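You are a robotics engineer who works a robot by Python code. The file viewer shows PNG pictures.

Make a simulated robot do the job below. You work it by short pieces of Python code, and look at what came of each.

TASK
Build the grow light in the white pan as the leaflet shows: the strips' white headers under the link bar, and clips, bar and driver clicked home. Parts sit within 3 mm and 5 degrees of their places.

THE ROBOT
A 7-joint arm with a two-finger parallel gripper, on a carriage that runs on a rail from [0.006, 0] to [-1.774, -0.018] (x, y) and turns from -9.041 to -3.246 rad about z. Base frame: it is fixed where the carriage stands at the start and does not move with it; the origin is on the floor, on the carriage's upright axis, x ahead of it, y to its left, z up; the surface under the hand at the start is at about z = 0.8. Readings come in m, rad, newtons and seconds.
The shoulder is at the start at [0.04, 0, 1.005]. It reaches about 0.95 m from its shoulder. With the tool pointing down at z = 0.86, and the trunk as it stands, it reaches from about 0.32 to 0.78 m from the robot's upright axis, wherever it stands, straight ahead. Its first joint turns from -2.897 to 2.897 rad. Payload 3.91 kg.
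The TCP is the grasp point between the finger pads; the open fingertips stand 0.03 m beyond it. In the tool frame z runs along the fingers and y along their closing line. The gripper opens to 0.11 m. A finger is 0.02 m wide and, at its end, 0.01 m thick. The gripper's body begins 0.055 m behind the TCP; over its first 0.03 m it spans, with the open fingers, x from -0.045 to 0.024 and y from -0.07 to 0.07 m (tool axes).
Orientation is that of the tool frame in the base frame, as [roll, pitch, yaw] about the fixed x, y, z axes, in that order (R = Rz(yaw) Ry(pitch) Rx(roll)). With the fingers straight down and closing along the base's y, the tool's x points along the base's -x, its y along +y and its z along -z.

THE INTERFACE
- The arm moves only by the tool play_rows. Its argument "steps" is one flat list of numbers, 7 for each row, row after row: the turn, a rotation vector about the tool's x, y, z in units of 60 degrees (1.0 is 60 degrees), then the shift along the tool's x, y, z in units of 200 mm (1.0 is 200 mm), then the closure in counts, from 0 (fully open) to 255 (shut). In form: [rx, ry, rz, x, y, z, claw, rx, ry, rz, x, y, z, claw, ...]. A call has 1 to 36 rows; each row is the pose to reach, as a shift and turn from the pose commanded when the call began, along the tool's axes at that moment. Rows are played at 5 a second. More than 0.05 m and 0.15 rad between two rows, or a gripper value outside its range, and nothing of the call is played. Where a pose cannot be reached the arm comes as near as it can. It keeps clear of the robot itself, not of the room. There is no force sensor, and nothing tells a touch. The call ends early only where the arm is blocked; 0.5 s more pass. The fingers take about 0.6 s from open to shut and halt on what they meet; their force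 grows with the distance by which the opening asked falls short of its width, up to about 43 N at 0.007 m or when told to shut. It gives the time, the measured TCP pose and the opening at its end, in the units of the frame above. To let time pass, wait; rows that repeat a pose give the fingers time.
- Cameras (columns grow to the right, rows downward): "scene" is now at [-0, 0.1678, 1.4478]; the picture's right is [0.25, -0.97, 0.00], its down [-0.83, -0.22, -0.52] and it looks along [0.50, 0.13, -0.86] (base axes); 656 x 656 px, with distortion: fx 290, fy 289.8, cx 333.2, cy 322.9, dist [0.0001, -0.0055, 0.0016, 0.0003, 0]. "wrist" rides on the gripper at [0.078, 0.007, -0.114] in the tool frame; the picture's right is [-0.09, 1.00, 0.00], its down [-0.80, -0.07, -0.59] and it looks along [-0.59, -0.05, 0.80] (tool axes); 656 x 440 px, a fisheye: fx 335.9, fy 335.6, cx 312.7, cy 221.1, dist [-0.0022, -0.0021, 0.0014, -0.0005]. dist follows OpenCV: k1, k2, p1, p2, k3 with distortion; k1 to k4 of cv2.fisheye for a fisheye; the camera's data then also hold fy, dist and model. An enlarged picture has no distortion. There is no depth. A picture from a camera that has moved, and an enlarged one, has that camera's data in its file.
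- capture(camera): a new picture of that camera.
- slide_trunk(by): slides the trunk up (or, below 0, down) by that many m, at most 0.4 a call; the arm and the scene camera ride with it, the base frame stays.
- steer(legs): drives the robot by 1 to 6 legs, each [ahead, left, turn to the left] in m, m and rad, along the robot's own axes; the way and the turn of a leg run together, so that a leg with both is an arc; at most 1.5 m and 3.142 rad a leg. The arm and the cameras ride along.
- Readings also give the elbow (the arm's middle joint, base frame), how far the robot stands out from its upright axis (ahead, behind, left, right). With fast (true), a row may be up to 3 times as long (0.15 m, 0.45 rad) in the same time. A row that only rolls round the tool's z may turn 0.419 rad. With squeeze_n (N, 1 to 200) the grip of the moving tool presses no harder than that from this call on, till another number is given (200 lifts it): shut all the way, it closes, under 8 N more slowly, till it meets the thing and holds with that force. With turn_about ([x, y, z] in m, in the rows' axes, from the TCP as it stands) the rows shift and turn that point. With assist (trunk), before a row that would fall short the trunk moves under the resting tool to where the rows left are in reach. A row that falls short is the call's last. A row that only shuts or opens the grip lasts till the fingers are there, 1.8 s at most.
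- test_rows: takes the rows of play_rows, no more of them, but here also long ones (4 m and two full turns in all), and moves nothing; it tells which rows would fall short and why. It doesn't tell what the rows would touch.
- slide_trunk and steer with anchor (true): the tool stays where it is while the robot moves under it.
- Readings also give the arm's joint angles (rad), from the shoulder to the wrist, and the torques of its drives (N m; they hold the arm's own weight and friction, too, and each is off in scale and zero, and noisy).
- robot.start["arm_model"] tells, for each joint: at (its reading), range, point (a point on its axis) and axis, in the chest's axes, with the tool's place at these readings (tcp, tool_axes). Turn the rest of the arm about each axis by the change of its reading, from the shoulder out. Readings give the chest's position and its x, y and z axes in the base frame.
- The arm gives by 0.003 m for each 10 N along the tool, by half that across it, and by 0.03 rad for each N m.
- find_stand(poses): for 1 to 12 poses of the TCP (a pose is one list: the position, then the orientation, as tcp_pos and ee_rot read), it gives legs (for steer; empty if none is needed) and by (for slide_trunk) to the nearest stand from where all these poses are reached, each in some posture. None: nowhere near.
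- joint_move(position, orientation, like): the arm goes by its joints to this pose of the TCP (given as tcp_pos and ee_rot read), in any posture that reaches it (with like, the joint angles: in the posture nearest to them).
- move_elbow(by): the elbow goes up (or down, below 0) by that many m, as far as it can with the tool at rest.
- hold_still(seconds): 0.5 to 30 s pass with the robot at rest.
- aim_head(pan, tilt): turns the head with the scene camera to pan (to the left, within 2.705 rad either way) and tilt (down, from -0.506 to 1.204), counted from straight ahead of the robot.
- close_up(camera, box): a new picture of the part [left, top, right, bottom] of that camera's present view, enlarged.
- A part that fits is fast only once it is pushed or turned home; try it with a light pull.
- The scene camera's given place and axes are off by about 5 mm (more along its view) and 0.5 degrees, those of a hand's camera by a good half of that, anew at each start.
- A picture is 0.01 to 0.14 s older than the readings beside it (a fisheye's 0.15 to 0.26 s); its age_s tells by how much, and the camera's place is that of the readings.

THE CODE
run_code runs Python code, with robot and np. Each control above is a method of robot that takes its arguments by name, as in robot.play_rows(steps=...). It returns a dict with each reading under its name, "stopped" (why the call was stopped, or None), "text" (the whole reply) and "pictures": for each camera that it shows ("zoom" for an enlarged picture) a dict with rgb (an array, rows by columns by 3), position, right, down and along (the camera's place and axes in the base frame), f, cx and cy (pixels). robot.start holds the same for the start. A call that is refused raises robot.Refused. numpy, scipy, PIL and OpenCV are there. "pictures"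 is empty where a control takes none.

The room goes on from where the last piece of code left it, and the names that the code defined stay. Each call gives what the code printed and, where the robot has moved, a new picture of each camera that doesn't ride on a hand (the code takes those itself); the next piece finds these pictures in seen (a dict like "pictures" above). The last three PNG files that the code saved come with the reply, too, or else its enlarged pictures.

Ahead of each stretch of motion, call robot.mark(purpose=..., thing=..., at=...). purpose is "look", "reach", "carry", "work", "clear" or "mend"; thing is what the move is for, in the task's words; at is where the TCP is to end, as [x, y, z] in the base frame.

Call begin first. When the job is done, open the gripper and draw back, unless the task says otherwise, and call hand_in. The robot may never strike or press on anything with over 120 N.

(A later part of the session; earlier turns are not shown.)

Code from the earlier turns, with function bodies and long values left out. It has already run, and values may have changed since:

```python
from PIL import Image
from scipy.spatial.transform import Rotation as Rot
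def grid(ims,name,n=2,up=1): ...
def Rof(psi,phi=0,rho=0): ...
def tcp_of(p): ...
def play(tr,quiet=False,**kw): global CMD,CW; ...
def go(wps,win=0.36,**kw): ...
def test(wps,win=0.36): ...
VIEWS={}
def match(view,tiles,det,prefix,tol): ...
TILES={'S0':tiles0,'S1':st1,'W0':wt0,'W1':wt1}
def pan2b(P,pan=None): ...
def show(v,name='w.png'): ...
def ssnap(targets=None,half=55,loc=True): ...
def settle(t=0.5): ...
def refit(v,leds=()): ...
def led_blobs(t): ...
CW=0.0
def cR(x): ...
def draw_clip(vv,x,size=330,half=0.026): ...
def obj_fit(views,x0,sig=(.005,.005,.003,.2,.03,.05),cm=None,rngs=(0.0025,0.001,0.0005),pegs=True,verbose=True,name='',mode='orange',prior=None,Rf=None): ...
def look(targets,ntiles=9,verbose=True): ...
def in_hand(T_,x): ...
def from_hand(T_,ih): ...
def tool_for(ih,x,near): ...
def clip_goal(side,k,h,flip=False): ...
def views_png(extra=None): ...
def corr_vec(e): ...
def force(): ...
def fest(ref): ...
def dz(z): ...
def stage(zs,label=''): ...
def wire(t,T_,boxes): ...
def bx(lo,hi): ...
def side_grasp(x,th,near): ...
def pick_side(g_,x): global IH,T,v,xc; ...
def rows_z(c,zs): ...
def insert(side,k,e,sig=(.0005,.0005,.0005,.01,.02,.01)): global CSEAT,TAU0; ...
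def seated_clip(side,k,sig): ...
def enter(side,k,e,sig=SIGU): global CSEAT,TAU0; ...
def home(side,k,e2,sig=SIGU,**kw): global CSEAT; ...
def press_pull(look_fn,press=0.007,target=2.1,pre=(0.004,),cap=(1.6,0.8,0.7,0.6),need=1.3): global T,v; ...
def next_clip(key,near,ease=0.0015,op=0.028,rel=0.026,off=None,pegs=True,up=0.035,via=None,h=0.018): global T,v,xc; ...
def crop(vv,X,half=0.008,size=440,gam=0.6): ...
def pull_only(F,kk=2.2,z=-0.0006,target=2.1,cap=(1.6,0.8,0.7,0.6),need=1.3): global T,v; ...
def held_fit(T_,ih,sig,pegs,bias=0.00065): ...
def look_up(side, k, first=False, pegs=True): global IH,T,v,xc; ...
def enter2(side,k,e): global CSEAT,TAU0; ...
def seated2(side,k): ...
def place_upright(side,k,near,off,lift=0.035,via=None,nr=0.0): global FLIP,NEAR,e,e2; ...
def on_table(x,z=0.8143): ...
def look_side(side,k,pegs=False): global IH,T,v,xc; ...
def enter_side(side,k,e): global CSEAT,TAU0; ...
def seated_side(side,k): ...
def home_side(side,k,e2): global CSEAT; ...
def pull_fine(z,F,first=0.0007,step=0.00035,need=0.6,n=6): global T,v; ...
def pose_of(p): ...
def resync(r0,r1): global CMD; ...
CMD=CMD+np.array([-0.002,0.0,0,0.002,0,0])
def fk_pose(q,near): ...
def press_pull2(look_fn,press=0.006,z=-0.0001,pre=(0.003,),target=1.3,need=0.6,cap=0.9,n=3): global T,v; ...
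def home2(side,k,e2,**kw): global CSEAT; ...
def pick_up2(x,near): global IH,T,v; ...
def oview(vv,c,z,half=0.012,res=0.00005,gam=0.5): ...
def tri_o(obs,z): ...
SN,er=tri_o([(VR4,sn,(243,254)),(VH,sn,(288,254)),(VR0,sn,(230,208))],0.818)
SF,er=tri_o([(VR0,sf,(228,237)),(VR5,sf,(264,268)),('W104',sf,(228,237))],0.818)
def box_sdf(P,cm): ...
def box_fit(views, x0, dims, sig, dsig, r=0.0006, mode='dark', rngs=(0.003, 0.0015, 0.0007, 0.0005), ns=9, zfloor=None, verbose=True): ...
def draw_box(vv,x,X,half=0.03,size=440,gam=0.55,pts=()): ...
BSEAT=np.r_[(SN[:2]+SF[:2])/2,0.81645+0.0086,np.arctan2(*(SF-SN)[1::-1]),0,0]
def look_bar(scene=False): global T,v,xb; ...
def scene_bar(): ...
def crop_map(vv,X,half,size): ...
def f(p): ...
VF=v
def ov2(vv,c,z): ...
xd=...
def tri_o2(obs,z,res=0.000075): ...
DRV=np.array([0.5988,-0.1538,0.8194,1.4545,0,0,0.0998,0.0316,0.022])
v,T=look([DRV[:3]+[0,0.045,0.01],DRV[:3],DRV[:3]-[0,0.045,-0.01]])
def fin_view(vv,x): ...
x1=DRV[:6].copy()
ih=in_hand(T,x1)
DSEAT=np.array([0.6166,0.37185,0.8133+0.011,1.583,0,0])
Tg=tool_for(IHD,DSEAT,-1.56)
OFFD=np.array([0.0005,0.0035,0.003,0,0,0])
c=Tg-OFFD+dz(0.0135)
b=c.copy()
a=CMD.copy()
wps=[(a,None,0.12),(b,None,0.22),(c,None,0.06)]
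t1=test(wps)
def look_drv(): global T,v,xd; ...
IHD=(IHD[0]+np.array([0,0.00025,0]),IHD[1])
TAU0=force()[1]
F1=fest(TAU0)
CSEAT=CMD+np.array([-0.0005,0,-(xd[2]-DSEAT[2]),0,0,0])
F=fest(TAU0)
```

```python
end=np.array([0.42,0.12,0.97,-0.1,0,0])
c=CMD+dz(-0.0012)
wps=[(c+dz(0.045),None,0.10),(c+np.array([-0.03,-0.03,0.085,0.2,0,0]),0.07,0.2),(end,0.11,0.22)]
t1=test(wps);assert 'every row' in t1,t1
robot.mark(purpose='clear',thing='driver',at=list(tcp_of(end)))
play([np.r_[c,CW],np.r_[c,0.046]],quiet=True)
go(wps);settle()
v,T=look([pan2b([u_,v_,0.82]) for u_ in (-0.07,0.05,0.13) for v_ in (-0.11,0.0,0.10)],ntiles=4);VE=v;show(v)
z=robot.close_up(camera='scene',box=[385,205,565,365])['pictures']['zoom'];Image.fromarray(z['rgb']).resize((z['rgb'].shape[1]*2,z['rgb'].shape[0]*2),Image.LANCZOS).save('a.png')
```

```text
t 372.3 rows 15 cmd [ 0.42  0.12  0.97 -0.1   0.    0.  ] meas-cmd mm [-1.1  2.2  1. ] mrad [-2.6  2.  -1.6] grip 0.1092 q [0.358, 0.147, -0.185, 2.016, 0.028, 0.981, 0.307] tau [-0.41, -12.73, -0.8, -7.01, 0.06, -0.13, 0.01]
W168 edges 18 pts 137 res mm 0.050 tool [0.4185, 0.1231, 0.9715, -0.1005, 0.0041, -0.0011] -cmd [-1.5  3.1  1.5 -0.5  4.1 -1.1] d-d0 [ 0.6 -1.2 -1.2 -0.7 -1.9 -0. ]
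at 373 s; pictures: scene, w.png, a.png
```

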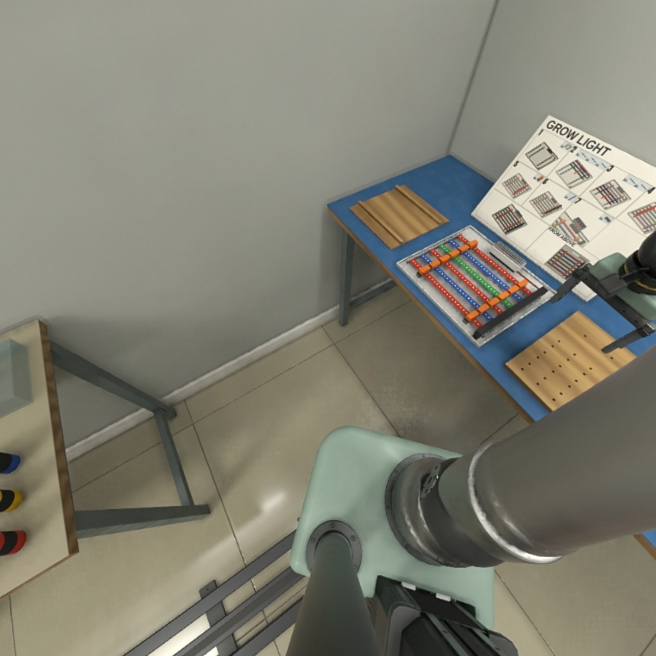

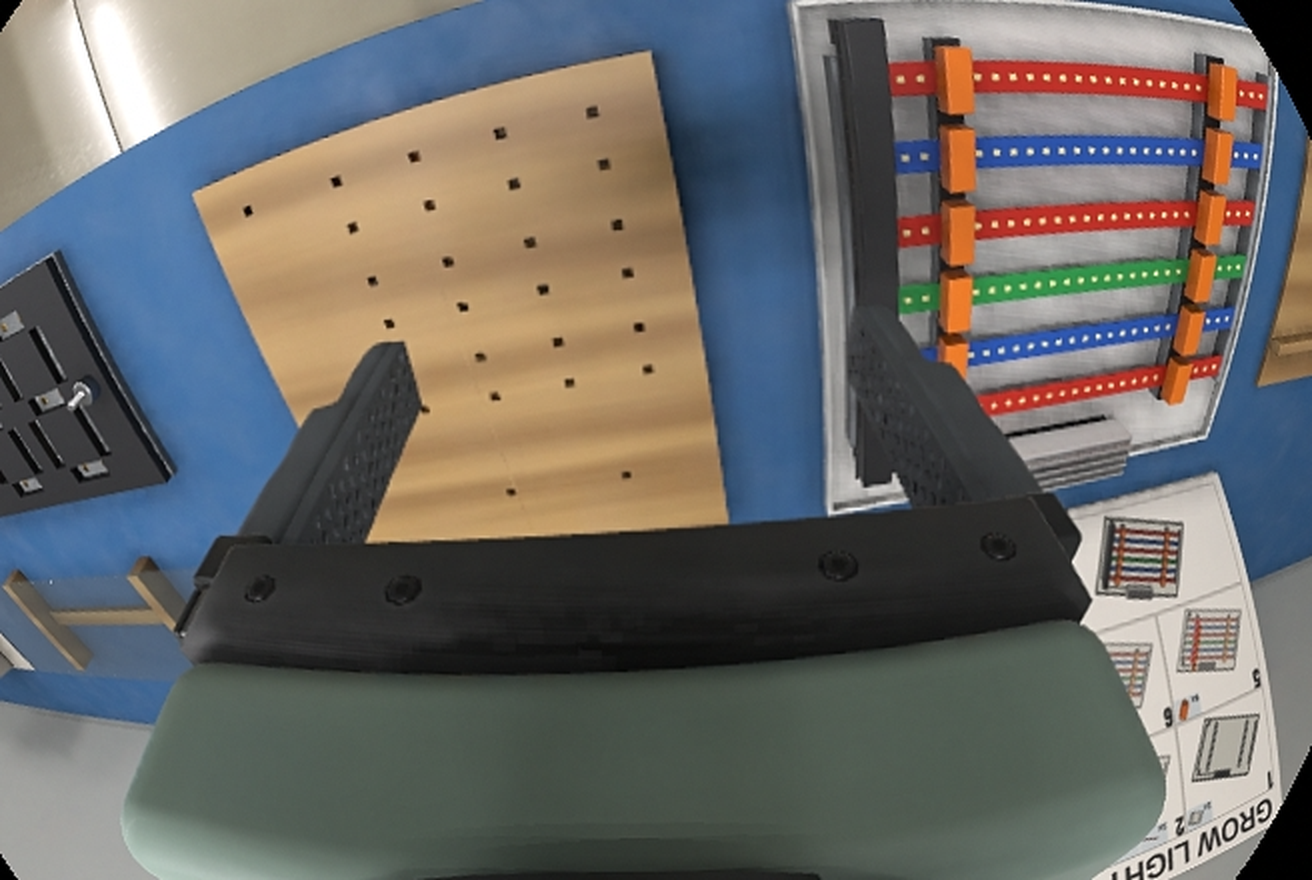

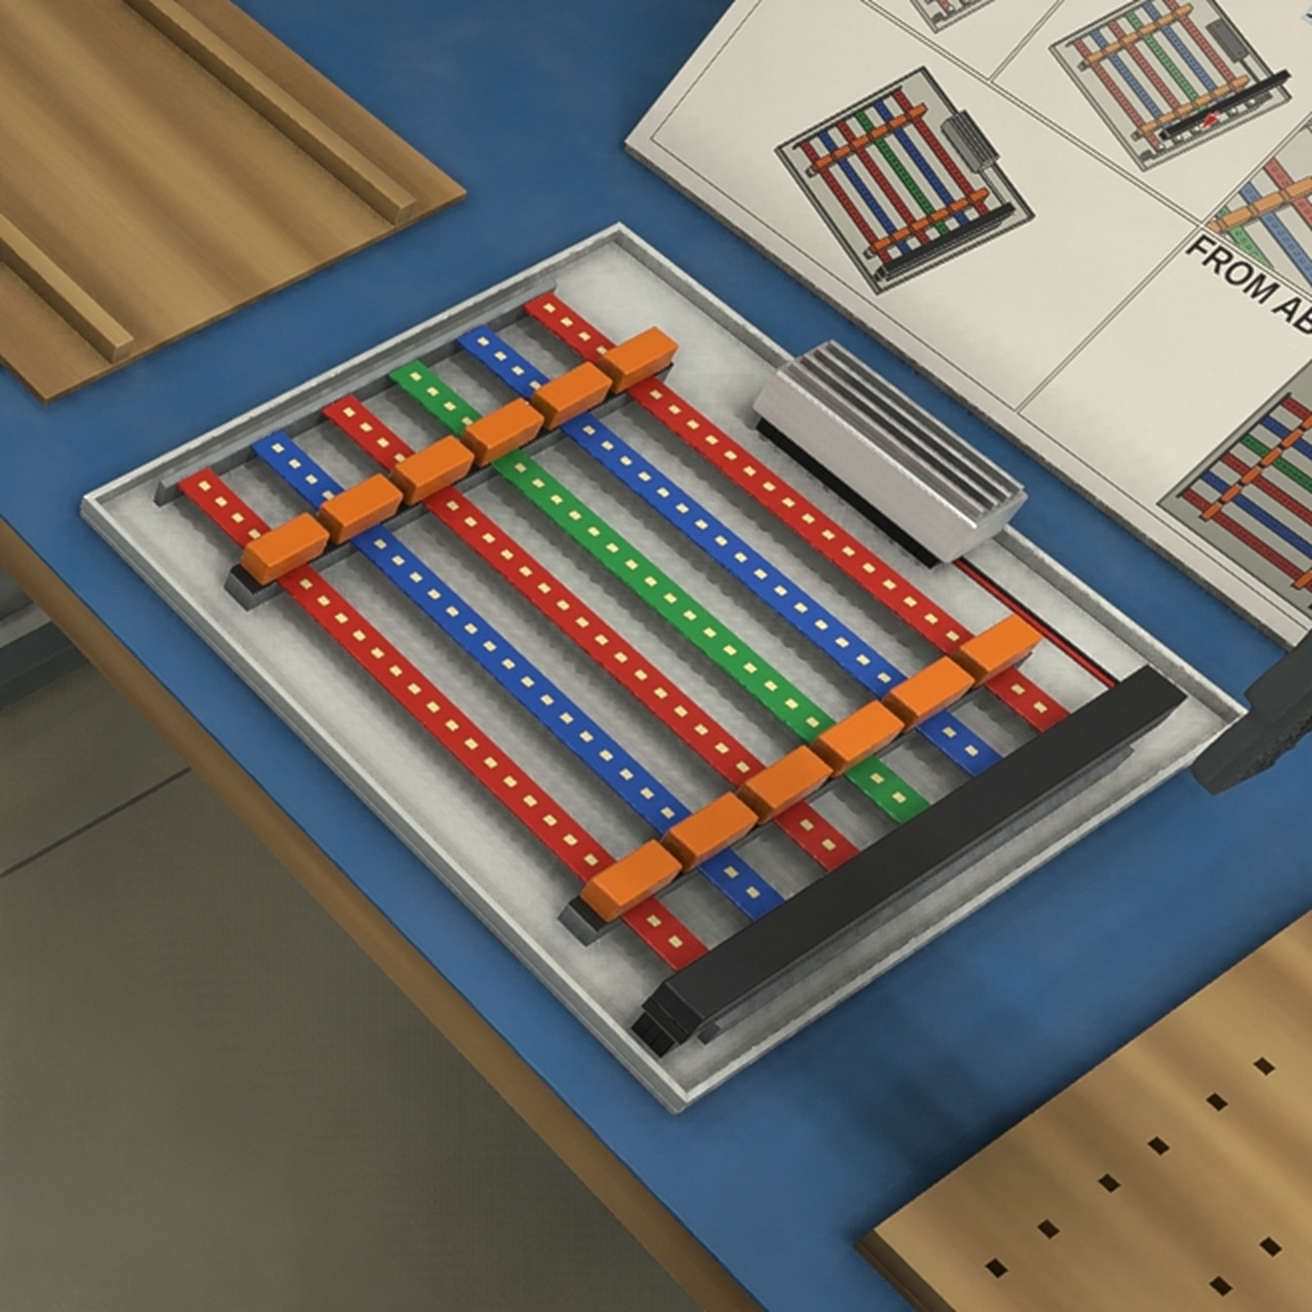

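```python
d1=VIEWS['S1']['d'].copy()
vs=ssnap([pan2b([u_,v_,0.82]) for u_ in (-0.07,0.08) for v_ in (-0.11,0.09)]+[DSEAT[:3]],half=40)
for side in (1,-1):
    for k in range(6):
        g0=clip_goal(side,k,0);x=obj_fit([VE,vs],g0,sig=(.003,.003,.003,.05,.02,.02),pegs=False,verbose=False,rngs=(0.002,0.001))
        print(side,k,None if x is None else ((x[:3]-g0[:3])*1000).round(1).tolist()+[round(float(np.degrees(x[3]-g0[3])),1)])
xbs=np.r_[BSEAT,0.25,0.0179,0.0172];xds=np.r_[DSEAT,DRV[6:]]
grid([draw_box(VE,xbs,SN+[0.01,0,0.008]),draw_box(vs,xbs,SF+[0,0,0.008]),draw_box(vs,xds,DSEAT[:3],half=0.065,gam=0.9)],'a.png',n=3)
```

```text
S23 edges 11 res 0.023 d [-0.7 -0.2 -0.4 -0.1  1.4 -0. ]
1 0 [-0.1, -0.0, 0.3, -0.4]
1 1 [-0.1, -0.2, 0.4, 0.6]
1 2 [-0.2, -0.2, 0.4, 0.2]
1 3 [0.0, 0.2, -0.0, -0.8]
1 4 [-0.0, -0.0, 0.2, -0.5]
1 5 [-0.0, 0.1, 0.2, -0.9]
-1 0 [1.0, 0.6, -0.7, -0.4]
-1 1 [1.7, 1.3, -4.3, -0.3]
-1 2 [0.7, 0.5, -1.1, 0.1]
-1 3 [0.7, 0.7, -1.3, -0.1]
-1 4 [0.5, 0.7, -1.6, -0.2]
-1 5 [0.3, 0.9, -1.9, -0.0]
at 373 s; pictures: a.png
```

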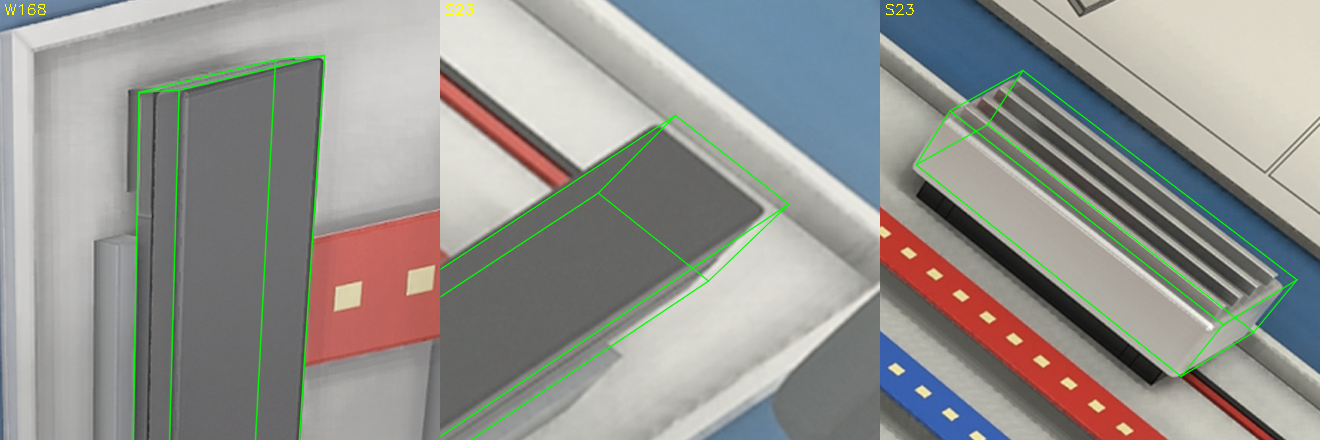

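```python
V=VIEWS[vs];V['edges']={};V['d']=np.zeros(6)
for tol in (0.005,0.003,0.0012):
    V['obs']={};match(vs,TILES[vs],led_blobs,'P',tol);V['d0']=V['d'].copy();n,er=refit(vs,('P',));print(n,round(er,3),(V['d']*1000).round(1))
for side in (1,-1):
    for k in range(6):
        g0=clip_goal(side,k,0);x=obj_fit([VE,vs,VF],g0,sig=(.003,.003,.003,.05,.02,.02),pegs=False,verbose=False,rngs=(0.002,0.001))
        print(side,k,None if x is None else ((x[:3]-g0[:3])*1000).round(1).tolist()+[round(float(np.degrees(x[3]-g0[3])),1)])
grid([draw_box(vs,xbs,SN+[0.01,0,0.008]),draw_box(vs,xbs,SF+[0,0,0.008]),draw_box(vs,xds,DSEAT[:3],half=0.065,gam=0.9)]+[draw_clip(vs,clip_goal(-1,k,0),size=440) for k in (0,1,5)],'a.png',n=3)
```

```text
126 0.024 [-0.5 -0.2  0.1 -0.6 -0.7 -0.8]
126 0.024 [-0.6 -0.1  0.  -0.6 -0.7 -0.8]
126 0.025 [-0.6 -0.1  0.  -0.6 -0.7 -0.8]
1 0 [0.1, 0.2, 0.1, -0.3]
1 1 [0.0, -0.1, 0.3, 0.2]
1 2 [-0.0, -0.1, 0.3, 0.2]
1 3 [-0.1, -0.1, 0.5, 0.2]
1 4 [-0.0, -0.2, 0.4, -0.1]
1 5 [-0.0, 0.0, 0.3, -0.5]
-1 0 [-0.0, -0.1, 0.0, -0.6]
-1 1 [-0.0, -0.1, 0.2, -0.3]
-1 2 [0.1, -0.1, 0.2, 0.2]
-1 3 [0.1, 0.0, -0.0, 0.3]
-1 4 [0.1, -0.1, 0.0, 0.0]
-1 5 [0.1, -0.0, 0.0, 0.3]
at 373 s; pictures: a.png
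```

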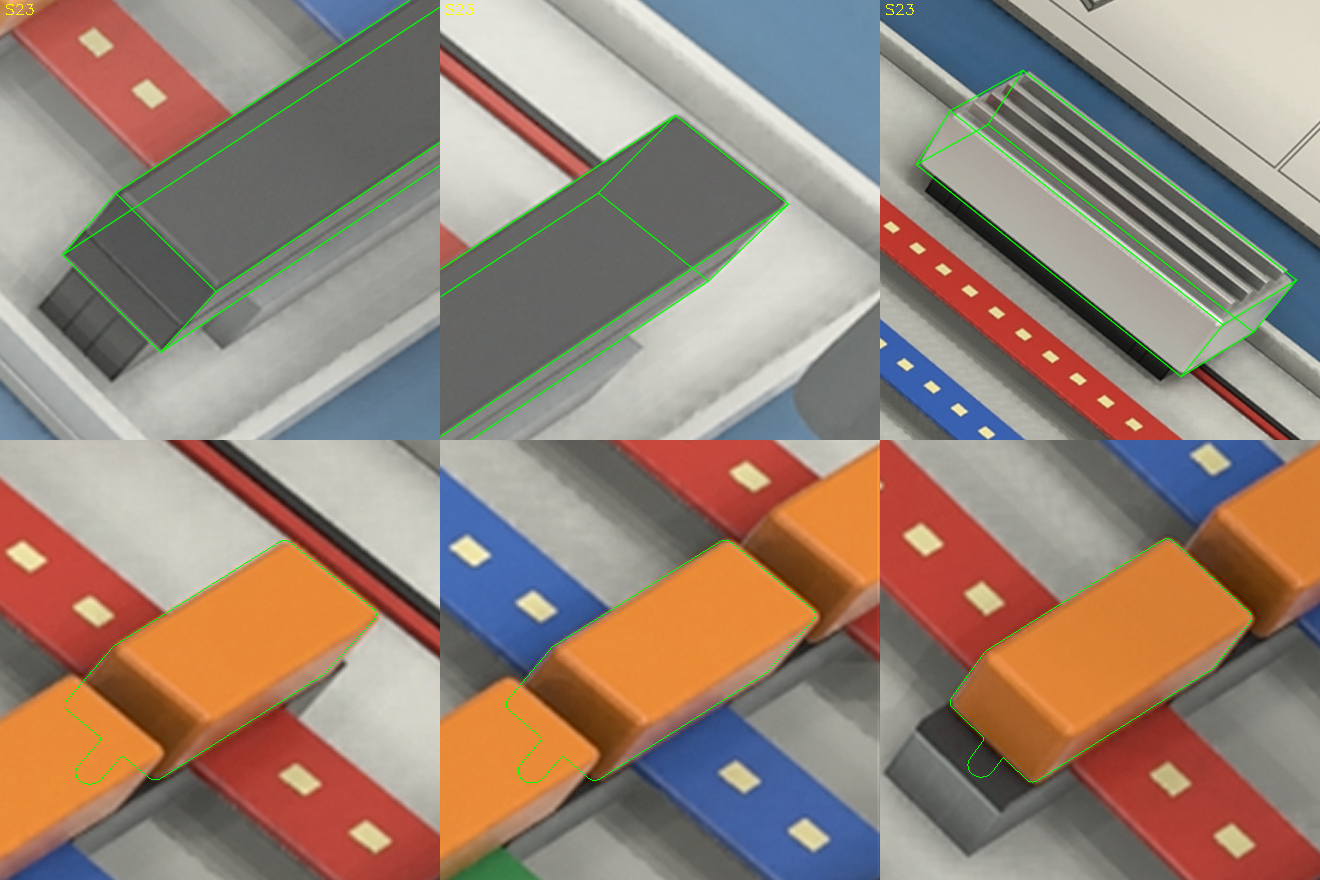

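Request:
hand_in()

```text
Handed in.
```

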